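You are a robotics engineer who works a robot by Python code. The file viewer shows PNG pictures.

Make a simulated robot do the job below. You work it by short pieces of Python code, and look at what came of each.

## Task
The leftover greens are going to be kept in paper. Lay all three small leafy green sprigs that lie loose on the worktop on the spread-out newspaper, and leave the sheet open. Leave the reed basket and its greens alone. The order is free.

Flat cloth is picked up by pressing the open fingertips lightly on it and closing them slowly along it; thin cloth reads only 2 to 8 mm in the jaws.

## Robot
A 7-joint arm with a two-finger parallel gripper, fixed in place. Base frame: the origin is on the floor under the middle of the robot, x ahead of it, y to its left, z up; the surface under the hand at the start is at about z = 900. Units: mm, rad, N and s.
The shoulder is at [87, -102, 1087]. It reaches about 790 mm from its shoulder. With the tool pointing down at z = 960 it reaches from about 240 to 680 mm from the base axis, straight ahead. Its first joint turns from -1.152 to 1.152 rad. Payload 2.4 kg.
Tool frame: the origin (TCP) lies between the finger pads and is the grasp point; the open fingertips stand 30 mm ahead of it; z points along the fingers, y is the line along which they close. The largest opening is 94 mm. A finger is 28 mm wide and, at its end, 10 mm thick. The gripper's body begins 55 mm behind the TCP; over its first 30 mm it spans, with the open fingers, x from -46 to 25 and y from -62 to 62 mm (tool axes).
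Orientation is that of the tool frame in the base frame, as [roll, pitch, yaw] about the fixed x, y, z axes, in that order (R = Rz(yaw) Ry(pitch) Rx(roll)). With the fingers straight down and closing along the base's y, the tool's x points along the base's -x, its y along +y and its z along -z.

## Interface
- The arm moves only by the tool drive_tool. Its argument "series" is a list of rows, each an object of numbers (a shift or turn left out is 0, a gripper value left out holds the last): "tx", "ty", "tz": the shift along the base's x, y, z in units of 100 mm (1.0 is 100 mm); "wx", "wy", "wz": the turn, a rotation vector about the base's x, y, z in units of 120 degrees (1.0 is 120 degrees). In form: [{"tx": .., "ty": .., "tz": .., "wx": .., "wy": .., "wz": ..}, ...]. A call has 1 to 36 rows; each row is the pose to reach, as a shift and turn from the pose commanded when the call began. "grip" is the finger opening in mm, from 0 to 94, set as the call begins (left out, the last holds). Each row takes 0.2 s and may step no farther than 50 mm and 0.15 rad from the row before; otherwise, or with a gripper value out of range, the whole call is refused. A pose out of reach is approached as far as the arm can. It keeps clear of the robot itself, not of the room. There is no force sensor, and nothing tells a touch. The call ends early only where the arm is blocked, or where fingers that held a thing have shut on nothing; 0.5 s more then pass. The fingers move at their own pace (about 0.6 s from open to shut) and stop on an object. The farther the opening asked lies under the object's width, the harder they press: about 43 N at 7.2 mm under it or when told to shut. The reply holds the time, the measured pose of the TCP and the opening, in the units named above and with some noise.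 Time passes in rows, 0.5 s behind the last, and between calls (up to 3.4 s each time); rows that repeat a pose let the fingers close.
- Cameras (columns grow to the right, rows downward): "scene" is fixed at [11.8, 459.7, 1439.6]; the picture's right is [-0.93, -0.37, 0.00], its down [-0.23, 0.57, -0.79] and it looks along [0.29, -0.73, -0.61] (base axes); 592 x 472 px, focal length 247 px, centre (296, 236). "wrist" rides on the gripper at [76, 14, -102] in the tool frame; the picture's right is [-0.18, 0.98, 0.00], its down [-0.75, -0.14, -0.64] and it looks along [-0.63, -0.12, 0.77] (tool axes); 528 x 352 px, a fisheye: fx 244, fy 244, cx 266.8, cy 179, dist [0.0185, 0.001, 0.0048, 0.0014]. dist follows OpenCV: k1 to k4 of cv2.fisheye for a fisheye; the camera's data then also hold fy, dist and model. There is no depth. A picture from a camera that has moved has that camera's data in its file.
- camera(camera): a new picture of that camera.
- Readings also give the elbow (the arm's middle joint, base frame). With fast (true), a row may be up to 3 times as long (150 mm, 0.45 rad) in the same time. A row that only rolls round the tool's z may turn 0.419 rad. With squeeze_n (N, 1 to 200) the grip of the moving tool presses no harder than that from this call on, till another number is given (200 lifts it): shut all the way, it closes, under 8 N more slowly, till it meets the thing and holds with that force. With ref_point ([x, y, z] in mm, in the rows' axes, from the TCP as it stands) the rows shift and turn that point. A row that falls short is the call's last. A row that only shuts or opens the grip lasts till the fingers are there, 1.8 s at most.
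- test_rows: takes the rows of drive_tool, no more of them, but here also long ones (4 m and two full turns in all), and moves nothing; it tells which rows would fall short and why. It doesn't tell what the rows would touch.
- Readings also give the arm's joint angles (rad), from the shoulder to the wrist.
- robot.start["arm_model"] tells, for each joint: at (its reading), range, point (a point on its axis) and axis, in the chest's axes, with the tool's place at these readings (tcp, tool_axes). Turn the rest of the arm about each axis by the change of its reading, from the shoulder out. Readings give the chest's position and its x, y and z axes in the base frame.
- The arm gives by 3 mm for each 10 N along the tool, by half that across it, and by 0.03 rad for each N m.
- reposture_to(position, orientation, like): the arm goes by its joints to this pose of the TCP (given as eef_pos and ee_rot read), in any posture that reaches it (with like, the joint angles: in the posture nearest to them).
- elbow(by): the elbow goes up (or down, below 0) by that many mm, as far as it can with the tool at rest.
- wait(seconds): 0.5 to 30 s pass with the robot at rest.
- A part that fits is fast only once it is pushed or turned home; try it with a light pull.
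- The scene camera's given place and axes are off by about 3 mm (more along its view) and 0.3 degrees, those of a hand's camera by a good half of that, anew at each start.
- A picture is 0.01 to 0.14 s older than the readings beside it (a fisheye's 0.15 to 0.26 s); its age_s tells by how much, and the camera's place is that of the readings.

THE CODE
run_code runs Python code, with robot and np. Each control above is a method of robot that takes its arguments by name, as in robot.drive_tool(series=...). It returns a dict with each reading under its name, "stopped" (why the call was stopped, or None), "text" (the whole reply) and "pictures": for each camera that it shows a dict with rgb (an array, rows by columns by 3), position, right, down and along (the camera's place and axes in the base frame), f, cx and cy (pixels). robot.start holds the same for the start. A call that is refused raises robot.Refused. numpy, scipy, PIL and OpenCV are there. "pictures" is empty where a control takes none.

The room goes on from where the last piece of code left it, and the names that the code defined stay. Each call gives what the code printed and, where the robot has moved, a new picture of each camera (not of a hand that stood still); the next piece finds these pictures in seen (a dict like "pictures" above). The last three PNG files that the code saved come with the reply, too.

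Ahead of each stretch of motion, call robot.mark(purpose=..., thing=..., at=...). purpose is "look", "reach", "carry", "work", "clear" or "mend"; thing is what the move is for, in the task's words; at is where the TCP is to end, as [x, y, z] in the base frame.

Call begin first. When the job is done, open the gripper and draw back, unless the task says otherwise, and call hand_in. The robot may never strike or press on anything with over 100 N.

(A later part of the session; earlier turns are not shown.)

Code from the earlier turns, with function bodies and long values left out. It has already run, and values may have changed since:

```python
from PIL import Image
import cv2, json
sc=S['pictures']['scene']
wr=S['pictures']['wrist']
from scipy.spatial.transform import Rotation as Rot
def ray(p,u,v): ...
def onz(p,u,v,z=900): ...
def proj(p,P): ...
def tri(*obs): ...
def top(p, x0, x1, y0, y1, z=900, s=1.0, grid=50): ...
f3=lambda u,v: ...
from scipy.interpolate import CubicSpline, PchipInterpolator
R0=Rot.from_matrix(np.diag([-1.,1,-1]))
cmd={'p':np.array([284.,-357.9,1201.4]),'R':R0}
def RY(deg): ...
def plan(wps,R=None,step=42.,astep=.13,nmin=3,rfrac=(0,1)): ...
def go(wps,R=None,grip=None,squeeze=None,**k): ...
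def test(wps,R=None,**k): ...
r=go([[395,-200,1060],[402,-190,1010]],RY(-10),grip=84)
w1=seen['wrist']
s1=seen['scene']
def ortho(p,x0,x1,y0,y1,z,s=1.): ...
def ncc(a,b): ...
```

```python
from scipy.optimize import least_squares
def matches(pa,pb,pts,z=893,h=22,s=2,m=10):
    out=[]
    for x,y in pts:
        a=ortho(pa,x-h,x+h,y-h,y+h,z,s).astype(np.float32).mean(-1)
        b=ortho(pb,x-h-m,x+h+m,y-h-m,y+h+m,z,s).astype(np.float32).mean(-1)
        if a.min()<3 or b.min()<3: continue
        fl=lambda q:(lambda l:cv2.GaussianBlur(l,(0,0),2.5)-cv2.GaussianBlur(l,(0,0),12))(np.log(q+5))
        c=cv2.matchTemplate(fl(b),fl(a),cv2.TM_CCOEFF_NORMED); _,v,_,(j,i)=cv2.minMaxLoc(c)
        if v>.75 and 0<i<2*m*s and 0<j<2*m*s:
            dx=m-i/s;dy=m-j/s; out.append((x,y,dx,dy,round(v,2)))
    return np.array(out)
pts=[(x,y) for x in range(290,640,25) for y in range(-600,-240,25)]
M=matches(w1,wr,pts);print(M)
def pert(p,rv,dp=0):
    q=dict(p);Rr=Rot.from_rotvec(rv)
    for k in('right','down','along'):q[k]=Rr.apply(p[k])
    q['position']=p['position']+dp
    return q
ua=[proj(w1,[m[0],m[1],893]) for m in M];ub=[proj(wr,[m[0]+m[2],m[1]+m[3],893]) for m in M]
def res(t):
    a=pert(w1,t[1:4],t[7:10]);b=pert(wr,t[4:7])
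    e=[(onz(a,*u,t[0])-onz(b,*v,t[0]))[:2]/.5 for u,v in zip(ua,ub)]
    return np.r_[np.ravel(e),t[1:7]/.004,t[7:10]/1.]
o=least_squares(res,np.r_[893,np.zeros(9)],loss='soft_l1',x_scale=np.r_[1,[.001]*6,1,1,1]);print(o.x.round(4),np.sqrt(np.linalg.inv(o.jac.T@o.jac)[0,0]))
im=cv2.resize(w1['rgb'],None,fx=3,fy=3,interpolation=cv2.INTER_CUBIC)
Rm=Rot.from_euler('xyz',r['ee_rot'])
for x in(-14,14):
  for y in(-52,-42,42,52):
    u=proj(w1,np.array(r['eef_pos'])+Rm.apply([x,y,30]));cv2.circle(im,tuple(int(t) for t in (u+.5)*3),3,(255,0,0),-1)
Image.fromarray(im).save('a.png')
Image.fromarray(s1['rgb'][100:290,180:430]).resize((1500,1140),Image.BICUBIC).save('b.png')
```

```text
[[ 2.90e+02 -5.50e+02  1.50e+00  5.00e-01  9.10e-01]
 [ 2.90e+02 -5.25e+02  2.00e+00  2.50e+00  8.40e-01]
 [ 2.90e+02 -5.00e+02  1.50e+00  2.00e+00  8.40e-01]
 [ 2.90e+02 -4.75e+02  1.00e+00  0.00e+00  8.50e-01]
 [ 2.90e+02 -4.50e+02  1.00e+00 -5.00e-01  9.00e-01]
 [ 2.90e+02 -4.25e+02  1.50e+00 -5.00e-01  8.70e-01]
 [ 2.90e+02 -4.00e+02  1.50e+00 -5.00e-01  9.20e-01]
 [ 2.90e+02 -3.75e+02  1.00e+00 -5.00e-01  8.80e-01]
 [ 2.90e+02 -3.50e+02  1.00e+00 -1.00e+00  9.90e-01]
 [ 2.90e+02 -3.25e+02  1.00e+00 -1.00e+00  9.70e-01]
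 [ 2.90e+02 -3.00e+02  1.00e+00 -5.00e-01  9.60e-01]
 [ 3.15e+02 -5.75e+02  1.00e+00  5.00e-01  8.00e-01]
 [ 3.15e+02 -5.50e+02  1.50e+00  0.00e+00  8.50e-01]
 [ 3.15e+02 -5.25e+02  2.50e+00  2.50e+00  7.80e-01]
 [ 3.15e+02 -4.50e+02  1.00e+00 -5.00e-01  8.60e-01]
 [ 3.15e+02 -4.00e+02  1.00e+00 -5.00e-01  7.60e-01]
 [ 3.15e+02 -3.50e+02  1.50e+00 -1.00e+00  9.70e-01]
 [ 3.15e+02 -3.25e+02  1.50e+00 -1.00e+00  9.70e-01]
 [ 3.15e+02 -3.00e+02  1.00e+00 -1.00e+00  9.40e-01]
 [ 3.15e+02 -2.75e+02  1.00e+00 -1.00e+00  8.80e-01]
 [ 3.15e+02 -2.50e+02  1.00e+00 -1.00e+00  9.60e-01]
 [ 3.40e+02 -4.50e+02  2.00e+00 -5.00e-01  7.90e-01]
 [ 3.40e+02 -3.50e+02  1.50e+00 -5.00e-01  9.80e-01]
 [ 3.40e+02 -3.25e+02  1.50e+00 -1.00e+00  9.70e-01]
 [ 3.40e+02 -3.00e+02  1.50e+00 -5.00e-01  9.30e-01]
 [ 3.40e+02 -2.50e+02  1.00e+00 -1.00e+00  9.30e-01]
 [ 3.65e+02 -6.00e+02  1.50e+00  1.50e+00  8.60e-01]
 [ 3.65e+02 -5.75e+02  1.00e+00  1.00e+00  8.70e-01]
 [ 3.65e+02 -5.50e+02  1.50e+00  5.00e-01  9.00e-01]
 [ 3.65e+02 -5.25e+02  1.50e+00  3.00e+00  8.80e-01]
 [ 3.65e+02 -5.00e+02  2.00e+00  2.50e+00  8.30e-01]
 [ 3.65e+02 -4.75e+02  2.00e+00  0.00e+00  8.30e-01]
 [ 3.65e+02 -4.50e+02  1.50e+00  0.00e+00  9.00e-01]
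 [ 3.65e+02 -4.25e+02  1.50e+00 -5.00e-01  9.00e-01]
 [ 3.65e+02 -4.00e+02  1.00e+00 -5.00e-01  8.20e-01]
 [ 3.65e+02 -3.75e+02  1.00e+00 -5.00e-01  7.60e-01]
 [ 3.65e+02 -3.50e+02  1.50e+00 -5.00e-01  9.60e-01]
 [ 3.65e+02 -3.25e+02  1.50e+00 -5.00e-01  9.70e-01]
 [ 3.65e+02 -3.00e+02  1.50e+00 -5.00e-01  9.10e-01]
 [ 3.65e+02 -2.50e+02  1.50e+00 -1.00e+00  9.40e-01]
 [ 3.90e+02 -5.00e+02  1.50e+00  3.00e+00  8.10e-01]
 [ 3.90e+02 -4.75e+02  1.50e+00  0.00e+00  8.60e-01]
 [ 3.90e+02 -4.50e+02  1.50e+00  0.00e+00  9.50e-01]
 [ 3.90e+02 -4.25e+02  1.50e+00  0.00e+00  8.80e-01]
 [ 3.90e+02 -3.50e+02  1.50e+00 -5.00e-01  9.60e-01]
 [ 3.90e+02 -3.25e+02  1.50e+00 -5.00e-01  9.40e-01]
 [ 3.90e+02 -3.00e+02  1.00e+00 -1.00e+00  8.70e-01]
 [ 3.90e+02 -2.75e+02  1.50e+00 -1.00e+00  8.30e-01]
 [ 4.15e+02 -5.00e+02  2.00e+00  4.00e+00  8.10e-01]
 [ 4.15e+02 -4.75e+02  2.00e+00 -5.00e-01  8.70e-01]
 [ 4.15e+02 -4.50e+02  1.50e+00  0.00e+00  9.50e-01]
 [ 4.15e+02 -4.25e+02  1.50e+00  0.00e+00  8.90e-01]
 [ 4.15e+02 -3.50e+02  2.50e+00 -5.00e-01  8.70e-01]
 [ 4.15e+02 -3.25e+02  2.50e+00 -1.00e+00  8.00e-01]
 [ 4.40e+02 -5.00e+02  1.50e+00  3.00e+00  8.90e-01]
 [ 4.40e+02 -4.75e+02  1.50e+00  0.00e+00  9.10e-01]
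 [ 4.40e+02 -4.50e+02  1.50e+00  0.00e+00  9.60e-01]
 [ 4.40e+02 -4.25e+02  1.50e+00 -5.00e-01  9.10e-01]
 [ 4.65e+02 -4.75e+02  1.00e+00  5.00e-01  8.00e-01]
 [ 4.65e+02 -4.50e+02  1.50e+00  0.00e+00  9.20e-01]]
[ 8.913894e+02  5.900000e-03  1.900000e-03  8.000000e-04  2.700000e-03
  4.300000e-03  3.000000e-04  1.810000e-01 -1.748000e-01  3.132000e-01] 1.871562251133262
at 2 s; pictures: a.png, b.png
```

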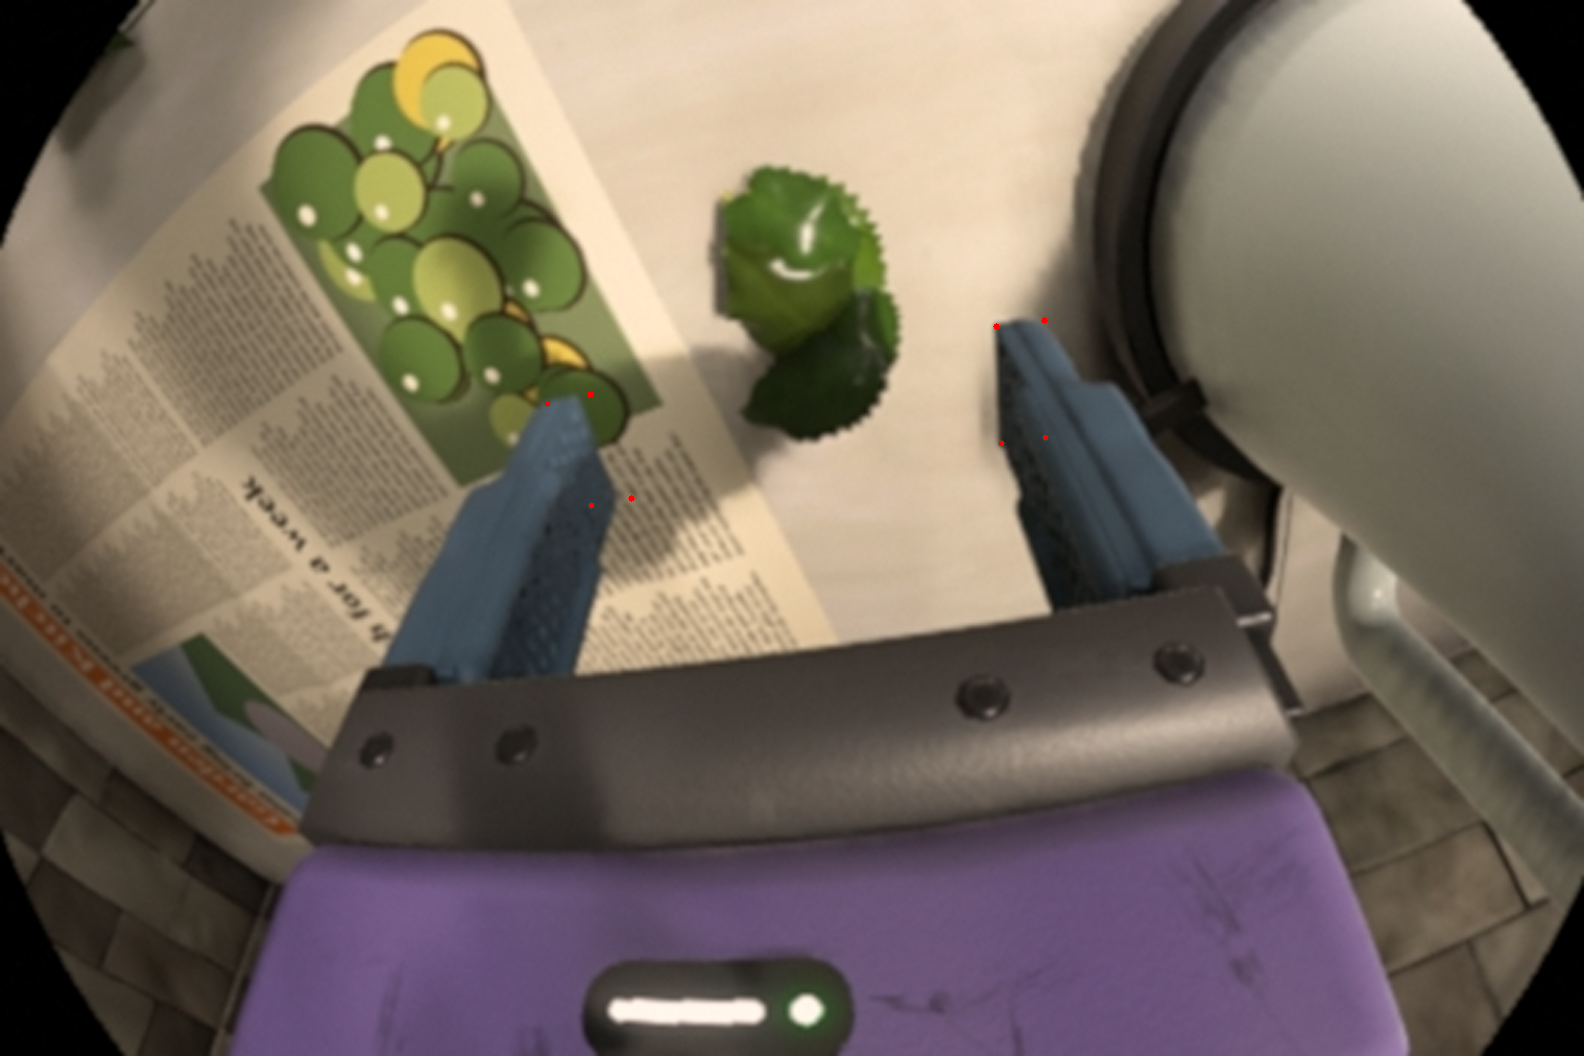

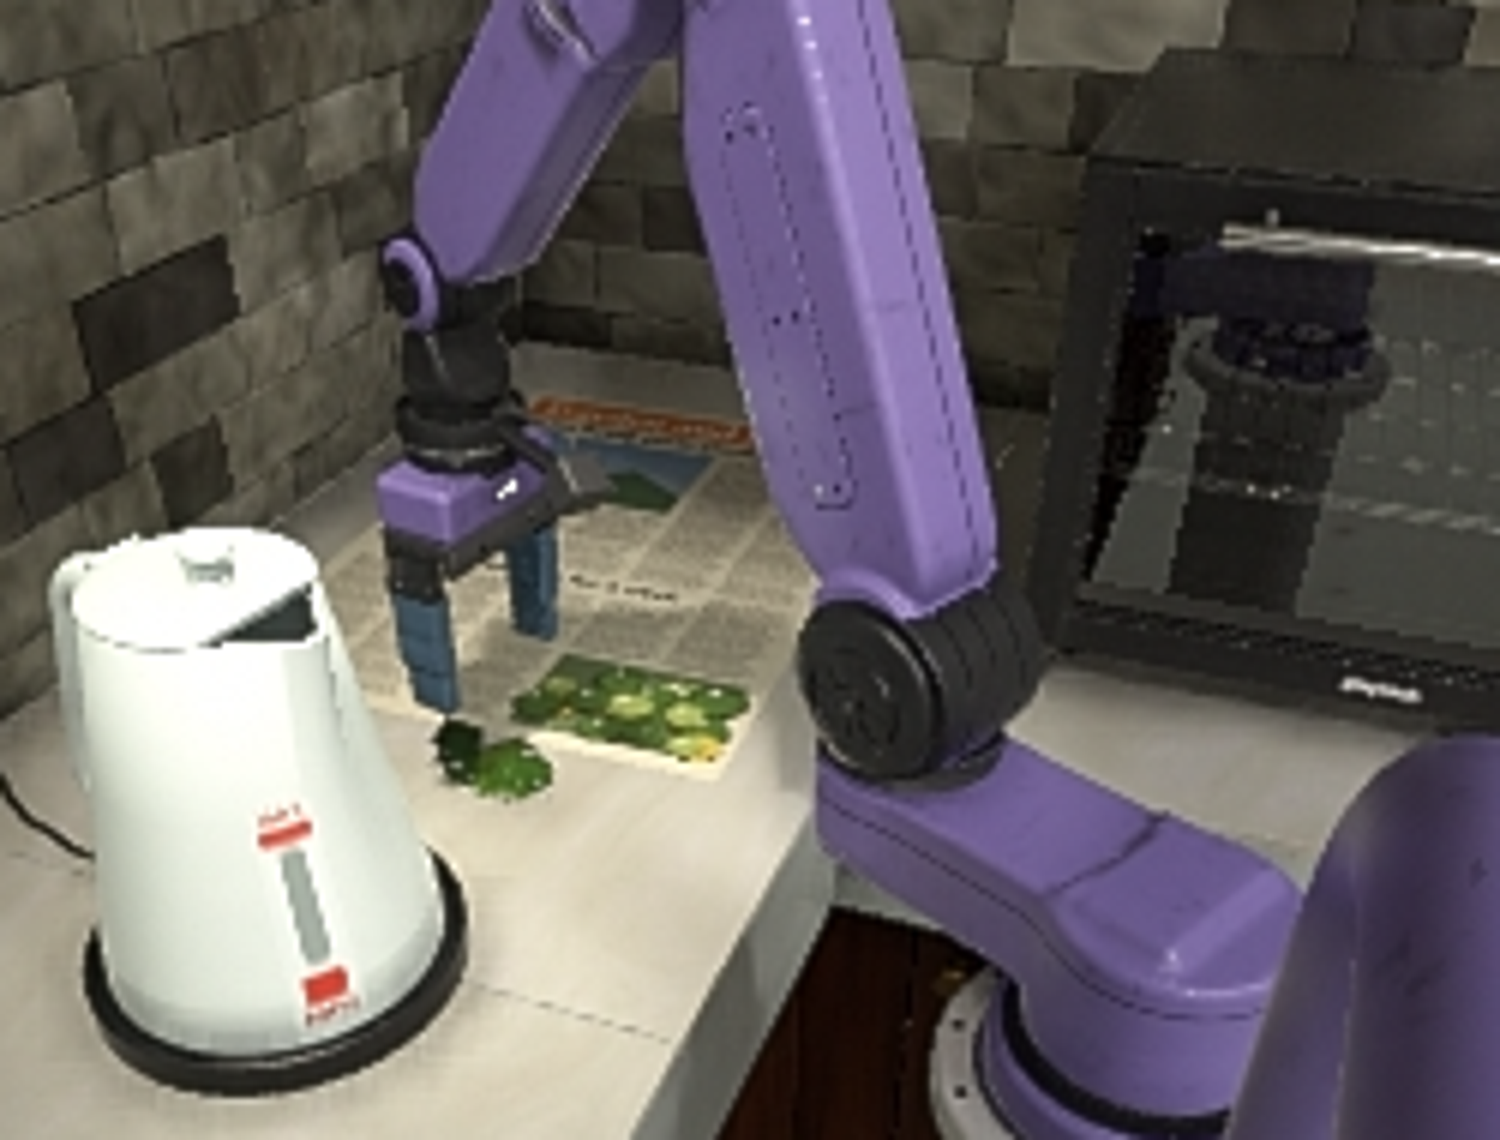

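```python
def grip(g,squeeze=None,n=1):
    kw={} if squeeze is None else dict(squeeze_n=squeeze)
    r=robot.drive_tool(series=[dict(tx=0,ty=0,tz=0)]*n,grip=g,**kw); print(r['time_s'],r['eef_pos'],'gap',r['finger_gap'],r['stopped']); return r
robot.mark(purpose='reach',thing='leafy green sprig between kettle and newspaper',at=[401,-187,927])
r=go([[401,-187,927]],grip=74,step=32)
r=grip(0,8)
```

```text
time_s: 3.7
eef_pos: [401.7, -186.9, 929.9]
ee_rot: [-3.133, -0.002, 2.962]
finger_gap: 73.7
joint angles: [0.445, -0.017, 0.524, 2.169, -0.019, 0.449, -0.23]
elbow: [276.8, -125.7, 1357.5]
joints allow a turn about the tool's z of: [3.491, -2.967]
chest position: [-0.6, -0.4, 1119.9]
chest axes: [[1.0, 0.0, 0.0001], [0.0, 1.0, -0.0001], [-0.0001, 0.0001, 1.0]] | stopped: None | cmd [ 401. -187.  927.]
5.8 [402.0, -188.9, 931.1] gap 49.8 None
at 6 s; pictures: scene, wrist
```

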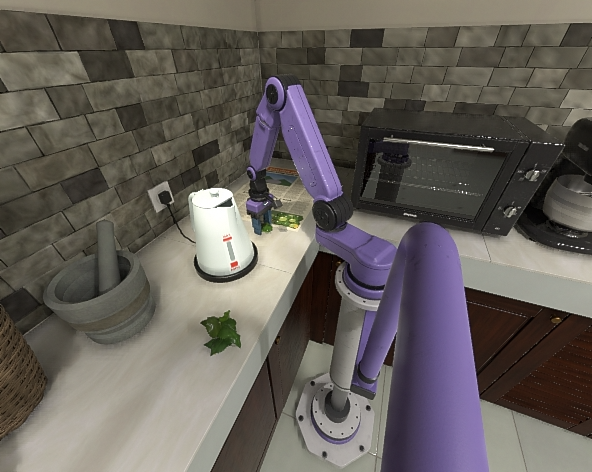

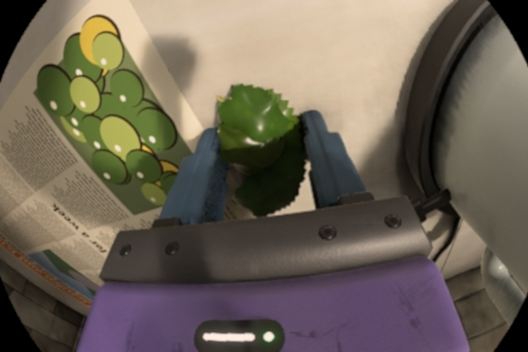

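```python
w2=seen['wrist'];s2=seen['scene']
print(r['text'],w2['position'])
for z in range(888,904,2):
    box=(330,420,-350,-248)
    print(z,round(ncc(ortho(wr,*box,z),ortho(w2,*box,z)),3),round(ncc(ortho(w1,*box,z),ortho(w2,*box,z)),3))
Image.fromarray(w2['rgb']).resize((1584,1056),Image.BICUBIC).save('a.png')
Image.fromarray(s2['rgb'][150:270,200:350]).resize((1350,1080),Image.BICUBIC).save('b.png')
```

```text
time_s: 5.8
eef_pos: [402.0, -188.9, 931.1]
ee_rot: [-3.131, 0.006, 2.963]
finger_gap: 49.8
joint angles: [0.445, -0.017, 0.522, 2.173, -0.023, 0.44, -0.23]
elbow: [276.8, -125.7, 1357.5]
joints allow a turn about the tool's z of: [3.491, -2.967]
chest position: [-0.6, -0.4, 1119.9]
chest axes: [[1.0, 0.0, 0.0001], [0.0, 1.0, -0.0001], [-0.0001, 0.0001, 1.0]] [ 329.5 -160.  1030.7]
888 0.363 0.202
890 0.474 0.248
892 0.461 0.294
894 0.327 0.313
896 0.212 0.318
898 0.152 0.308
900 0.121 0.291
902 0.087 0.267
at 6 s; pictures: a.png, b.png
```

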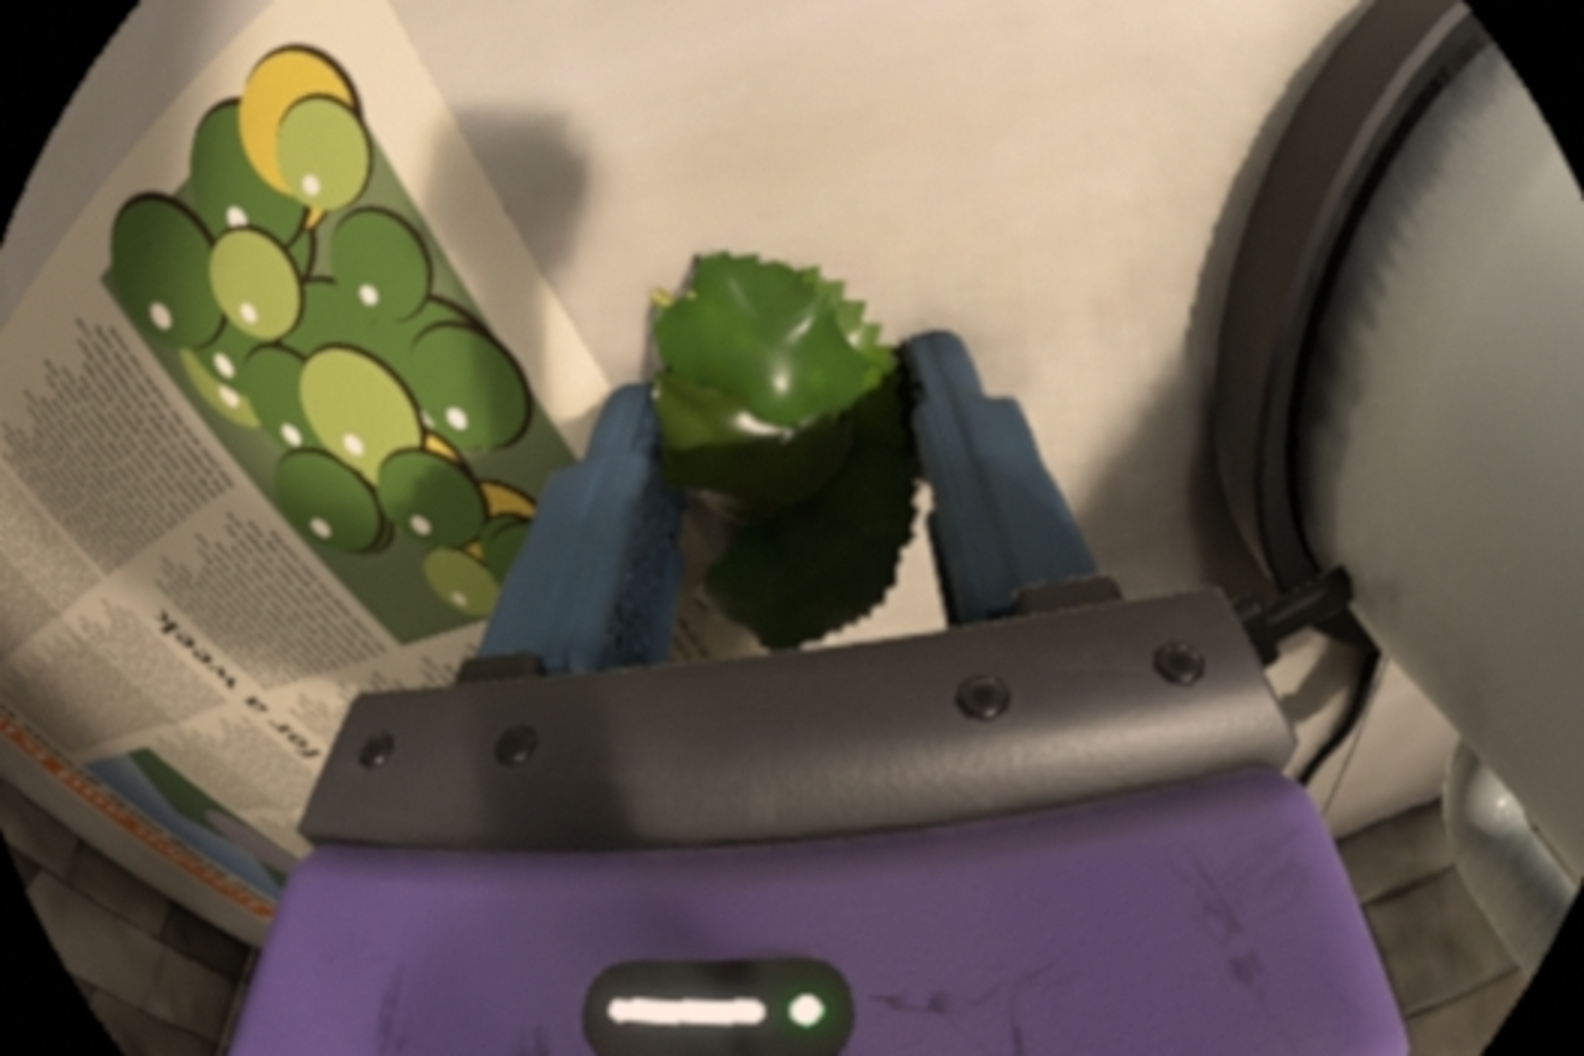

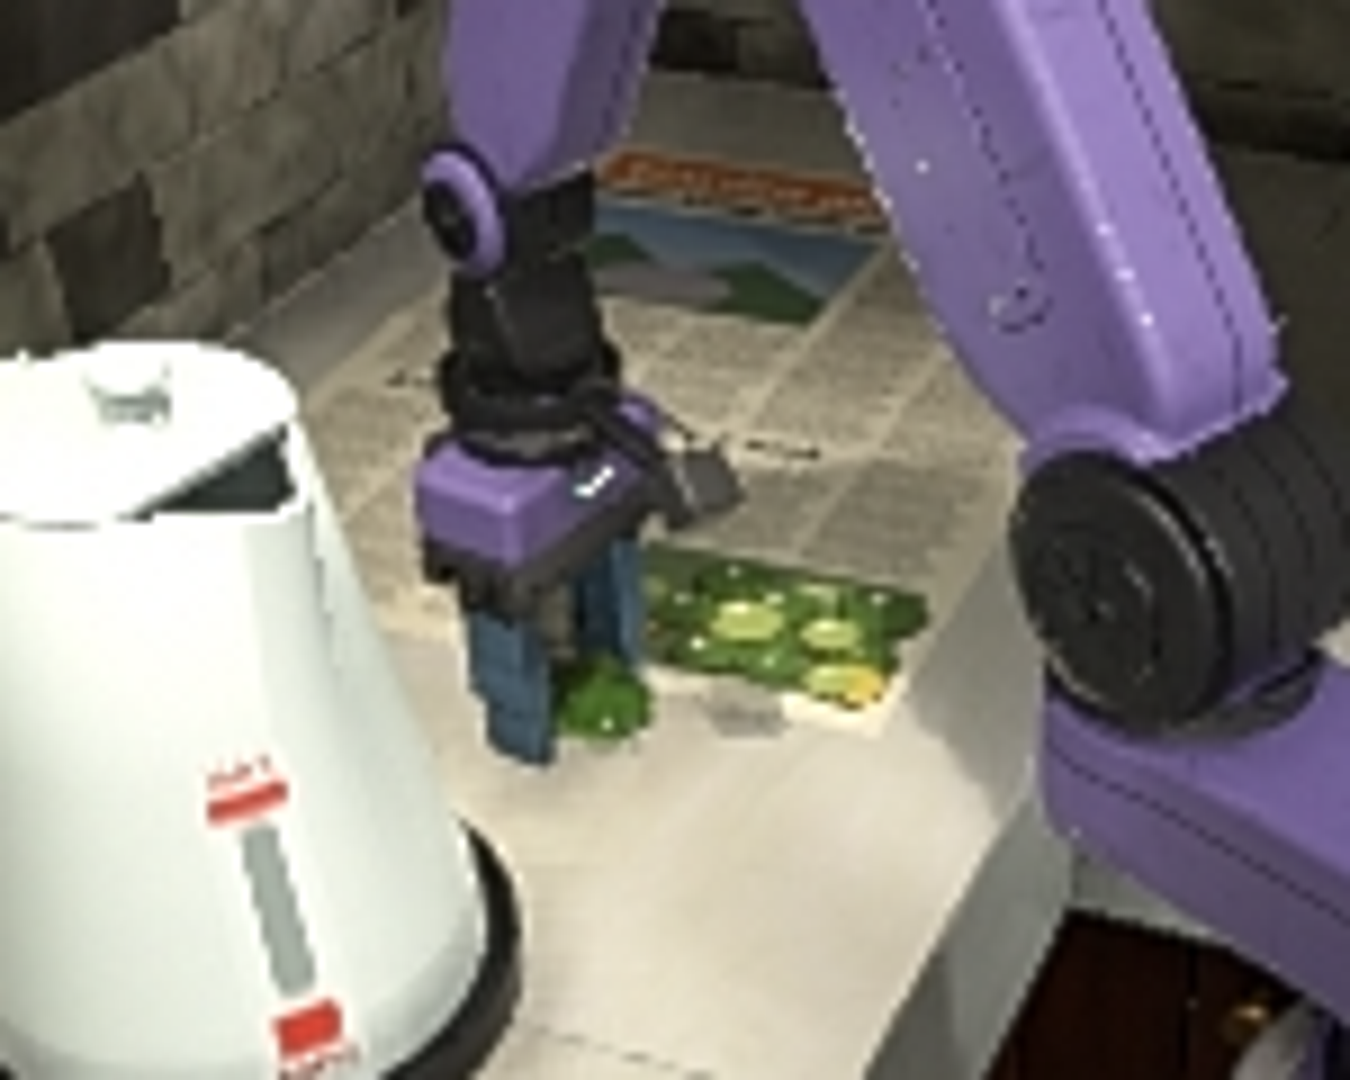

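```python
Image.fromarray(np.vstack([np.hstack([top(p,250,470,-370,-130,z=896,s=2.4,grid=20) for p in ps]) for ps in ((sc,s1,s2),(wr,w1,w2))])).save('a.png')
```

```text
at 6 s; pictures: a.png
```

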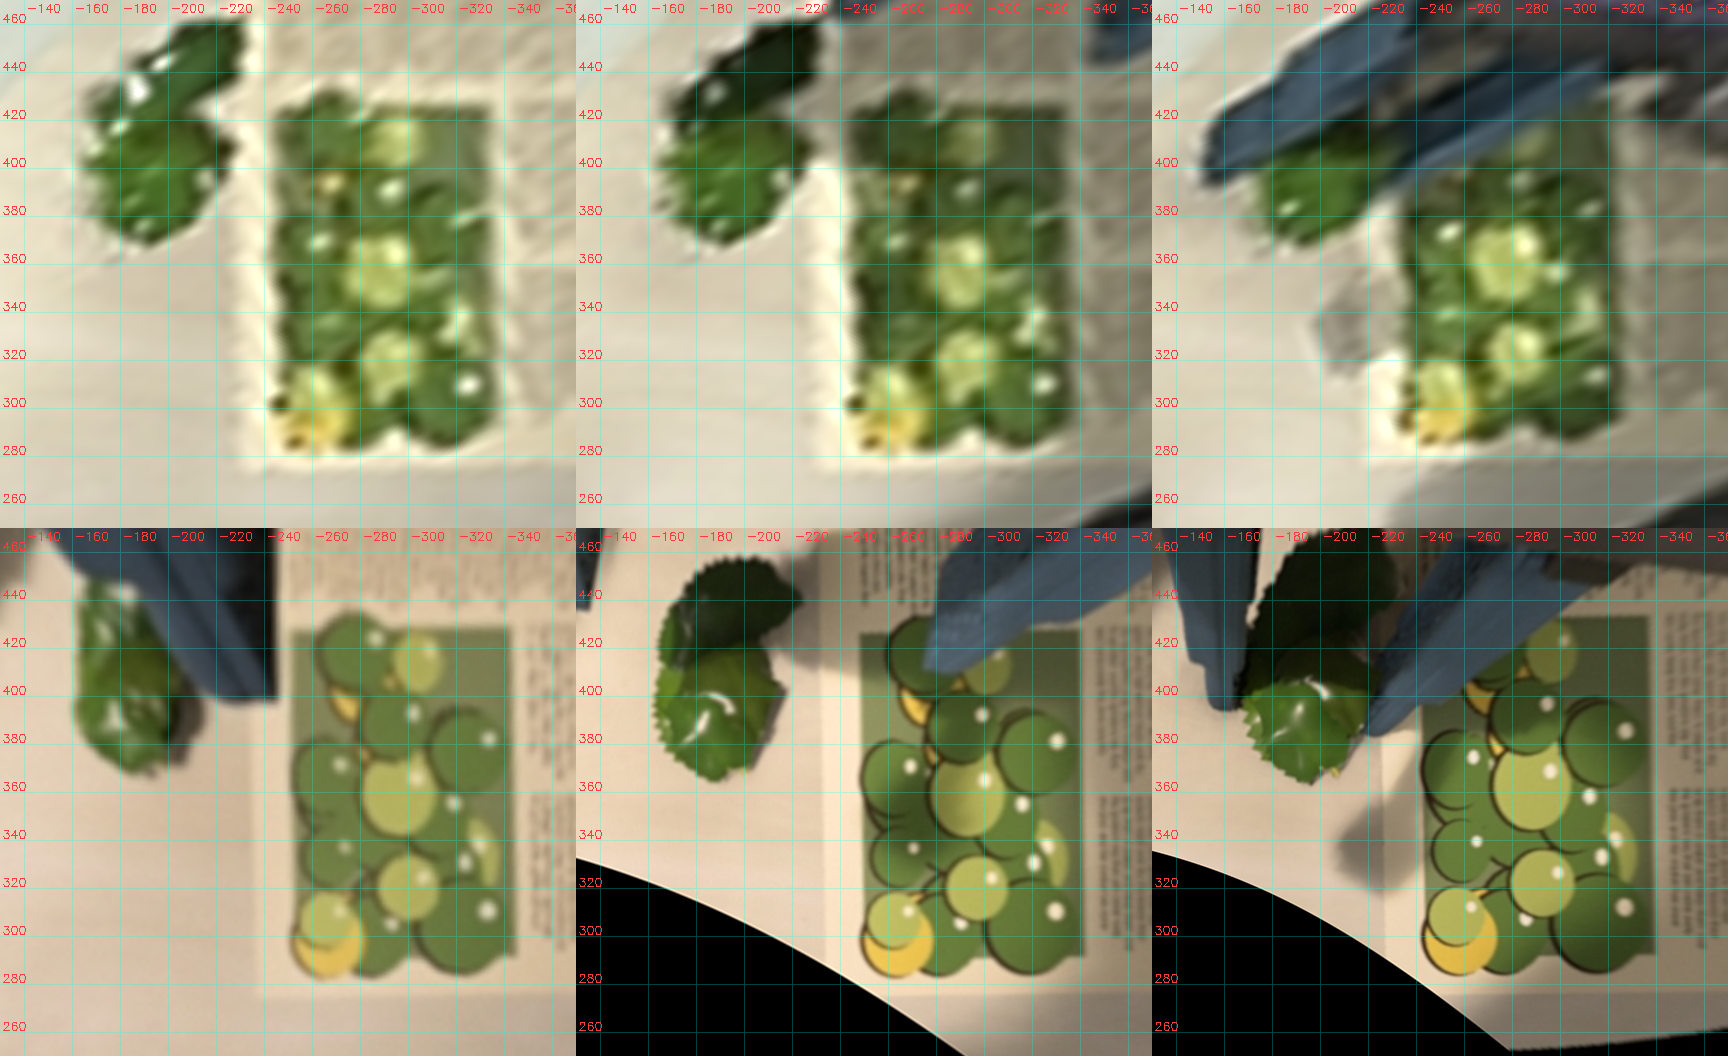

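```python
wps=[[402,-192,975],[430,-290,1005],[485,-435,975],[488,-442,934]]
t=test(wps,RY(-25))
if 'every row is in reach' in t['text']:
    robot.mark(purpose='carry',thing='leafy green sprig onto the newspaper',at=wps[-1])
    r=go(wps,RY(-25),step=36,rfrac=(.12,.9))
```

```text
11 every row is in reach
time_s: 8.7
eef_pos: [486.6, -442.9, 933.5]
ee_rot: [3.14, 0.005, 2.704]
finger_gap: 49.5
joint angles: [0.67, 0.084, 1.101, 0.934, 0.002, 1.105, -0.318]
elbow: [304.1, -268.6, 1225.6]
joints allow a turn about the tool's z of: [3.316, -2.793]
chest position: [-0.5, -0.5, 1119.9]
chest axes: [[1.0, 0.0, 0.0], [0.0, 1.0, 0.0], [0.0, 0.0, 1.0]] | stopped: None | cmd [ 488. -442.  934.]
at 9 s; pictures: scene, wrist
```

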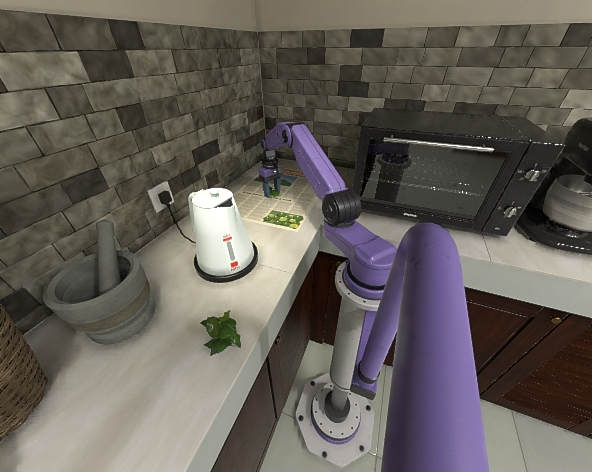

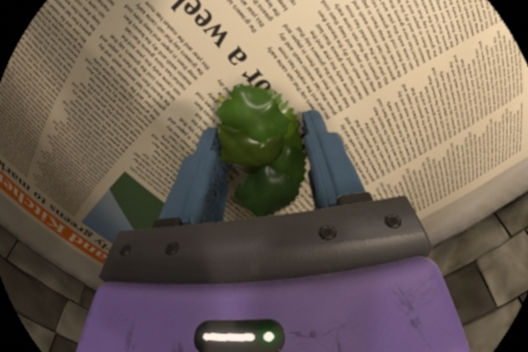

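```python
for nm,uv in dict(spout=(697,620),spout2=(645,622),handle=(575,580)).items(): print(nm,onz(sc,*f3(*uv),1120).round())
wps=[[486,-438,990],[400,-270,1170],[335,-80,1205],[315,70,1195],[296,212,1090],[295,228,1025]]
t=test(wps)
if 'every row is in reach' in t['text']:
    robot.mark(purpose='clear',thing='leafy green sprig on the newspaper',at=[488,-442,934])
    r=grip(76)
    robot.mark(purpose='reach',thing='leafy green sprig near the mortar',at=wps[-1])
    r=go(wps,step=46)
```

```text
spout [ 357.   23. 1120.]
spout2 [ 395.   41. 1120.]
handle [ 499.    4. 1120.]
25 every row is in reach
9.5 [488.4, -441.6, 934.3] gap 76.2 None
time_s: 14.6
eef_pos: [295.0, 228.6, 1025.9]
ee_rot: [-3.141, 0.005, 2.704]
finger_gap: 76.2
joint angles: [-0.592, -0.108, 0.061, 2.372, -0.005, 0.709, 1.143]
elbow: [145.7, 104.5, 1408.5]
joints allow a turn about the tool's z of: [2.094, -4.363]
chest position: [-0.5, -0.5, 1119.9]
chest axes: [[1.0, 0.0, 0.0], [0.0, 1.0, 0.0], [0.0, 0.0, 1.0]] | stopped: None | cmd [ 295.  228. 1025.]
at 15 s; pictures: scene, wrist
```

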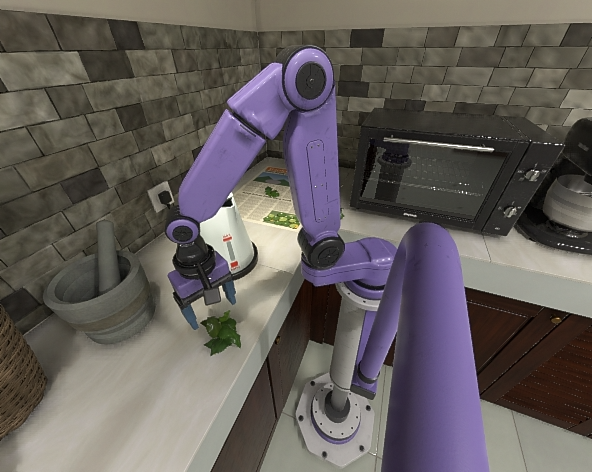

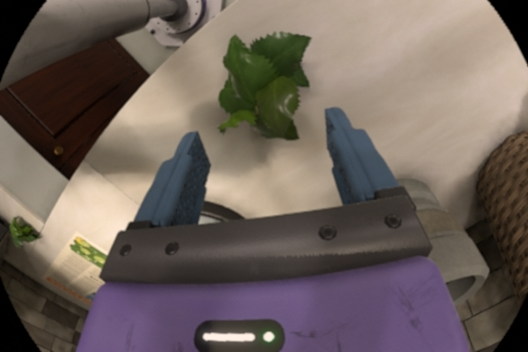

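```python
w3=seen['wrist'];s3=seen['scene']
Image.fromarray(w3['rgb'][15:165,190:340]).resize((1050,1050),Image.BICUBIC).save('a.png')
Image.fromarray(np.vstack([np.hstack([top(p,210,370,150,310,z=z,s=3,grid=20) for z in (900,915,930)]) for p in (sc,w3)])).save('b.png')
Image.fromarray(np.hstack([cv2.resize(w3['rgb'][195:275,0:80],None,fx=9,fy=9,interpolation=cv2.INTER_CUBIC),cv2.resize(s3['rgb'][175:255,300:380],None,fx=9,fy=9,interpolation=cv2.INTER_CUBIC)])).save('c.png')
```

```text
at 15 s; pictures: a.png, b.png, c.png
```

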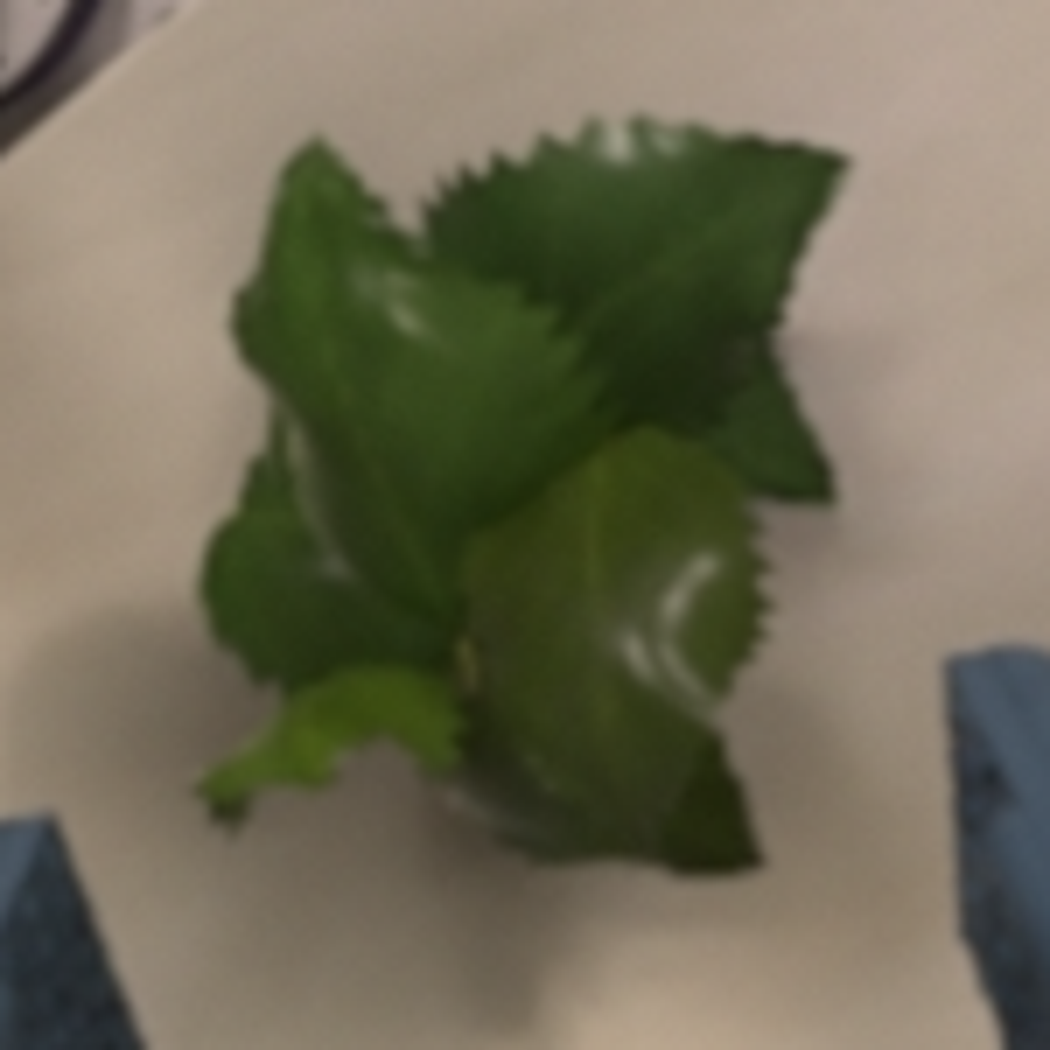

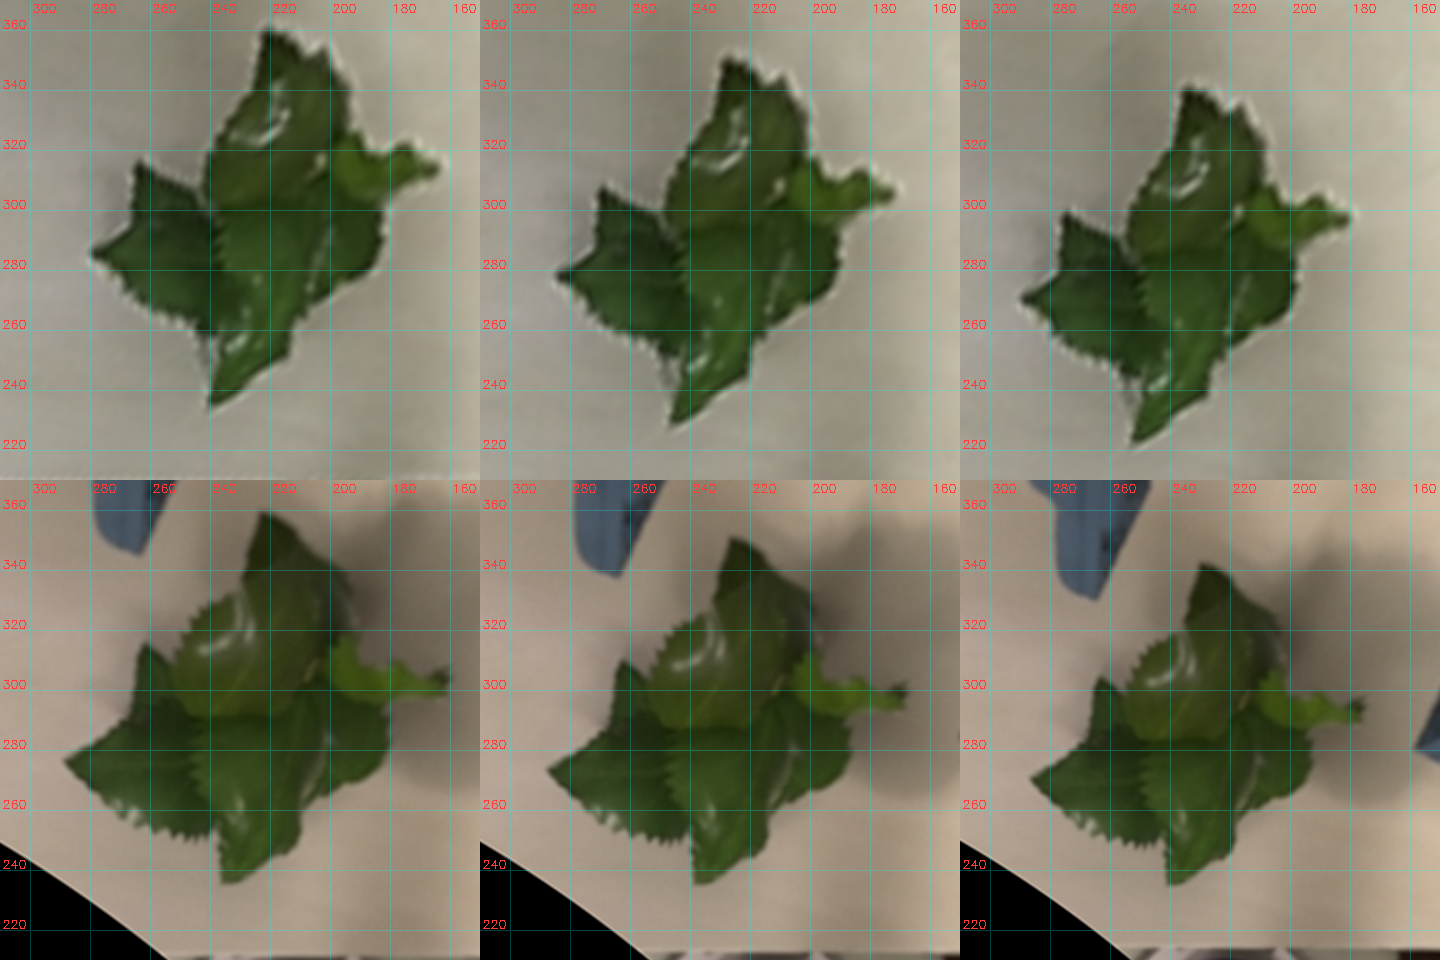

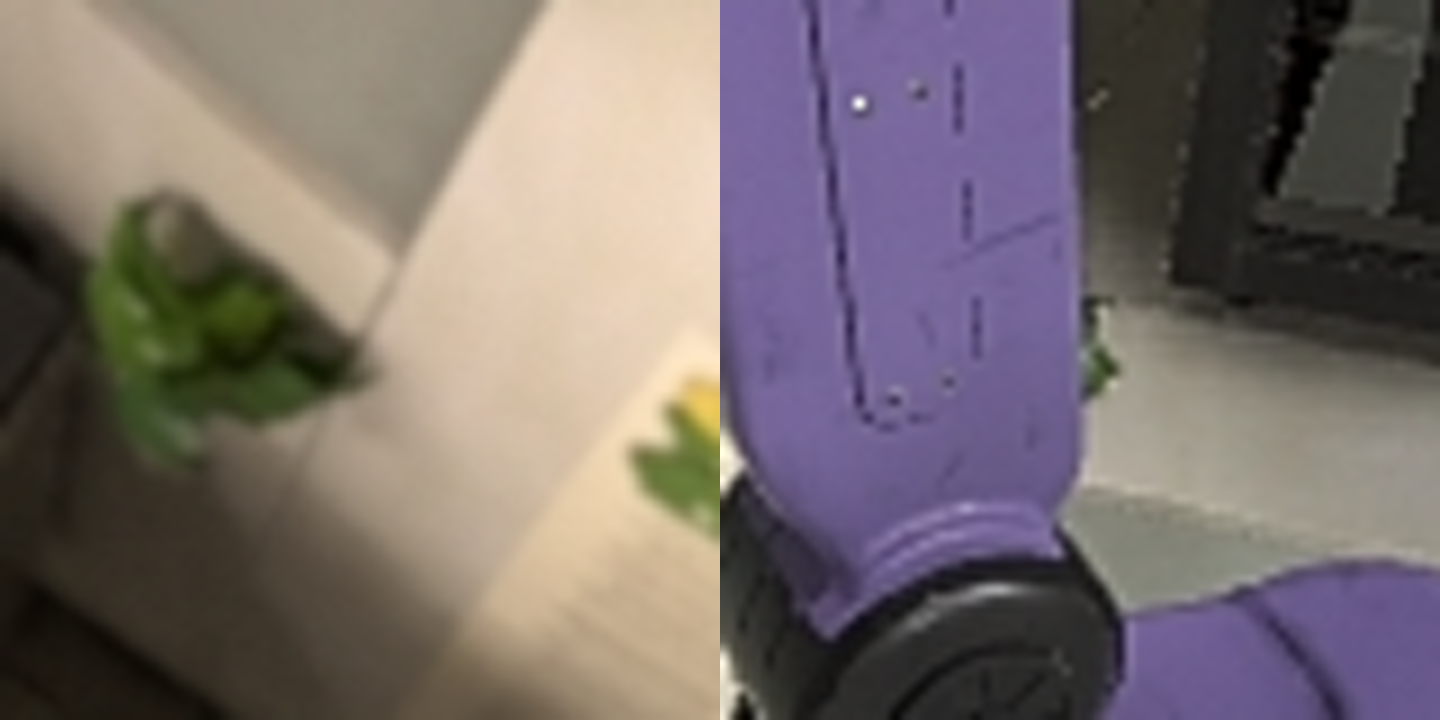

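```python
fs=lambda u,v:(185+(u+.5)/12-.5,295+(v+.5)/12-.5)
fw=lambda u,v:(190+(u+.5)/7-.5,15+(v+.5)/7-.5)
for a,b in [((185,337),(763,866)),((228,598),(835,500)),((307,730),(851,158)),((665,636),(318,137)),((540,183),(197,792)),((420,340),(465,660)),((350,510),(700,440)),((440,525),(570,340)),((605,310),(205,580)),((660,485),(235,310))]:
    print(tri((sc,*fs(*a)),(w3,*fw(*b))))
def overlay(p,c,yaw,gap,z,half=80,s=4):
    x0,x1,y0,y1=c[0]-half,c[0]+half,c[1]-half,c[1]+half
    im=top(p,x0,x1,y0,y1,z=z,s=s,grid=20);Rz=Rot.from_euler('z',yaw,degrees=True)
    for sg in(-1,1):
        q=Rz.apply([[-14,sg*gap/2,0],[14,sg*gap/2,0],[14,sg*(gap/2+10),0],[-14,sg*(gap/2+10),0]])[:,:2]+c[:2]
        cv2.polylines(im,[np.int32(np.c_[(y1-q[:,1])*s,(x1-q[:,0])*s])],True,(255,0,0),2)
    q=Rz.apply([[-14,-gap/2,0],[14,-gap/2,0],[14,gap/2,0],[-14,gap/2,0]])[:,:2]+c[:2]
    cv2.polylines(im,[np.int32(np.c_[(y1-q[:,1])*s,(x1-q[:,0])*s])],True,(255,255,0),1)
    return im
Image.fromarray(np.hstack([overlay(w3,np.array(c),y,94,915,s=3.5) for c,y in (([288,229],-30),([291,226],-42),([284,231],45))])).save('a.png')
```

```text
(array([356.6, 224.1, 904.8]), [0.3, 0.3])
(array([317.7, 262.4, 895.2]), [0.5, 0.5])
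(array([272.1, 287.8, 925.7]), [0.8, 0.8])
(array([236.5, 236.4, 893.4]), [1.4, 1.4])
(array([283.3, 190.4, 953.3]), [2.2, 2.2])
(array([298.2, 216.1, 927. ]), [1.8, 1.8])
(array([288. , 254.4, 932.2]), [0.7, 0.7])
(array([270.8, 249.7, 930.9]), [0.3, 0.3])
(array([269.6, 196.8, 926.1]), [1.4, 1.4])
(array([247. , 217.2, 909.3]), [1.4, 1.4])
at 15 s; pictures: a.png
```

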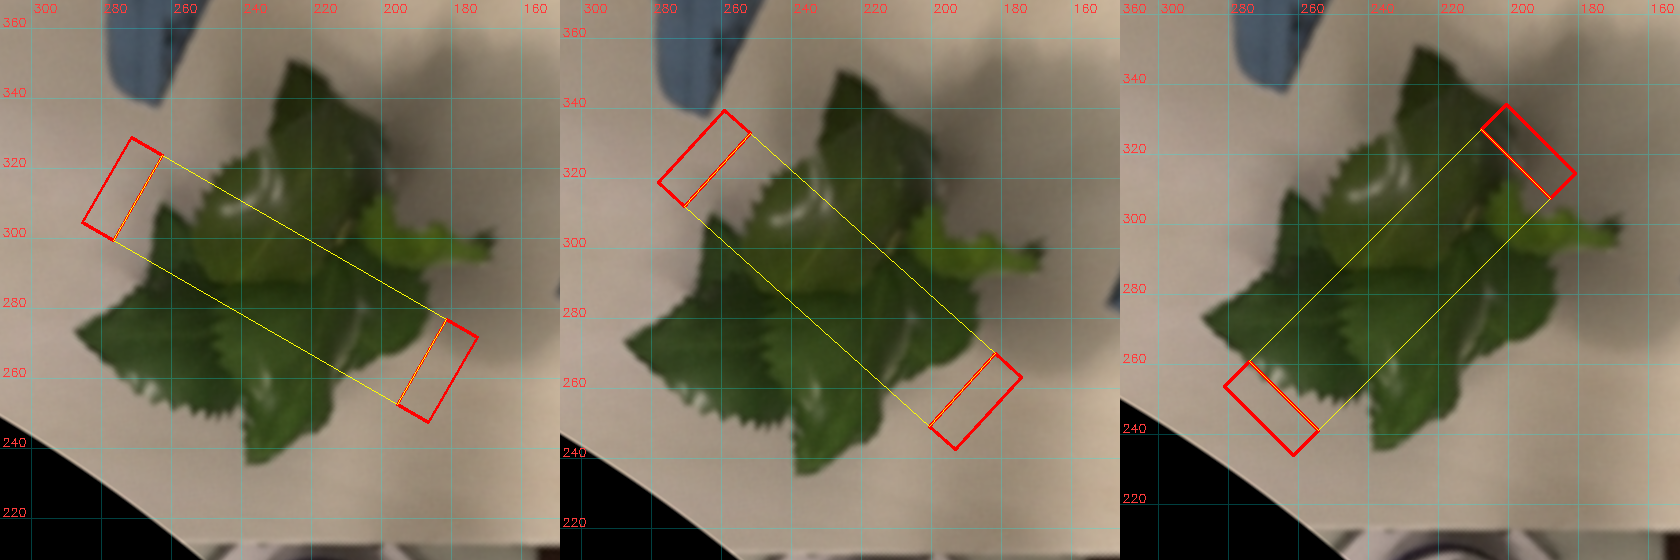

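```python
wps=[[290,228,985],[289,228,936]]
t=test(wps,RY(-42),step=32,rfrac=(0,.6))
if 'every row is in reach' in t['text']:
    robot.mark(purpose='reach',thing='leafy green sprig near the mortar',at=wps[-1])
    r=go(wps,RY(-42),grip=94,step=32,rfrac=(0,.6))
    r=grip(0,8)
```

```text
7 every row is in reach
time_s: 16.4
eef_pos: [289.3, 227.8, 935.7]
ee_rot: [-3.14, 0.004, 2.411]
finger_gap: 93.8
joint angles: [-0.644, -0.04, 0.367, 2.473, -0.01, 0.304, 1.422]
elbow: [208.5, 161.7, 1381.9]
joints allow a turn about the tool's z of: [1.745, -4.712]
chest position: [-0.5, -0.5, 1119.9]
chest axes: [[1.0, 0.0, 0.0], [0.0, 1.0, 0.0], [0.0, 0.0, 1.0]] | stopped: None | cmd [289. 228. 936.]
18.2 [289.3, 227.8, 935.6] gap 79.8 None
at 18 s; pictures: scene, wrist
```

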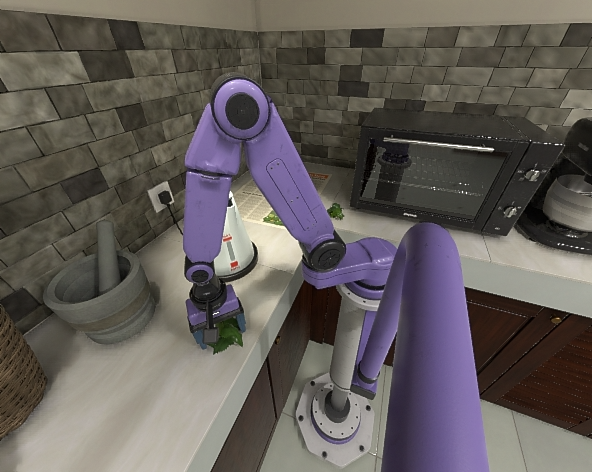

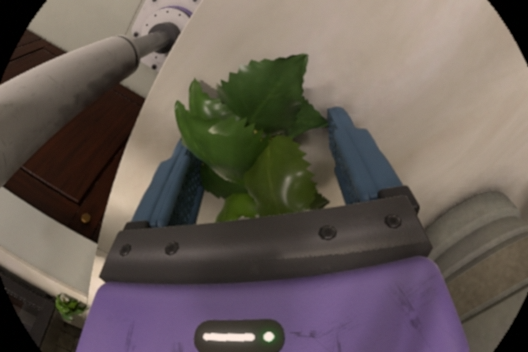

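```python
w4=seen['wrist'];s4=seen['scene']
Image.fromarray(w4['rgb'][35:245,140:400]).resize((1300,1050),Image.BICUBIC).save('a.png')
Image.fromarray(np.hstack([cv2.resize(q['rgb'][290:370,180:260],None,fx=10,fy=10,interpolation=cv2.INTER_CUBIC) for q in (sc,s4)])).save('b.png')
Image.fromarray(np.hstack([cv2.resize(w4['rgb'][272:352,30:110],None,fx=9,fy=9,interpolation=cv2.INTER_CUBIC),cv2.resize(s4['rgb'][175:255,300:380],None,fx=9,fy=9,interpolation=cv2.INTER_CUBIC)])).save('c.png')
```

```text
at 18 s; pictures: a.png, b.png, c.png
```

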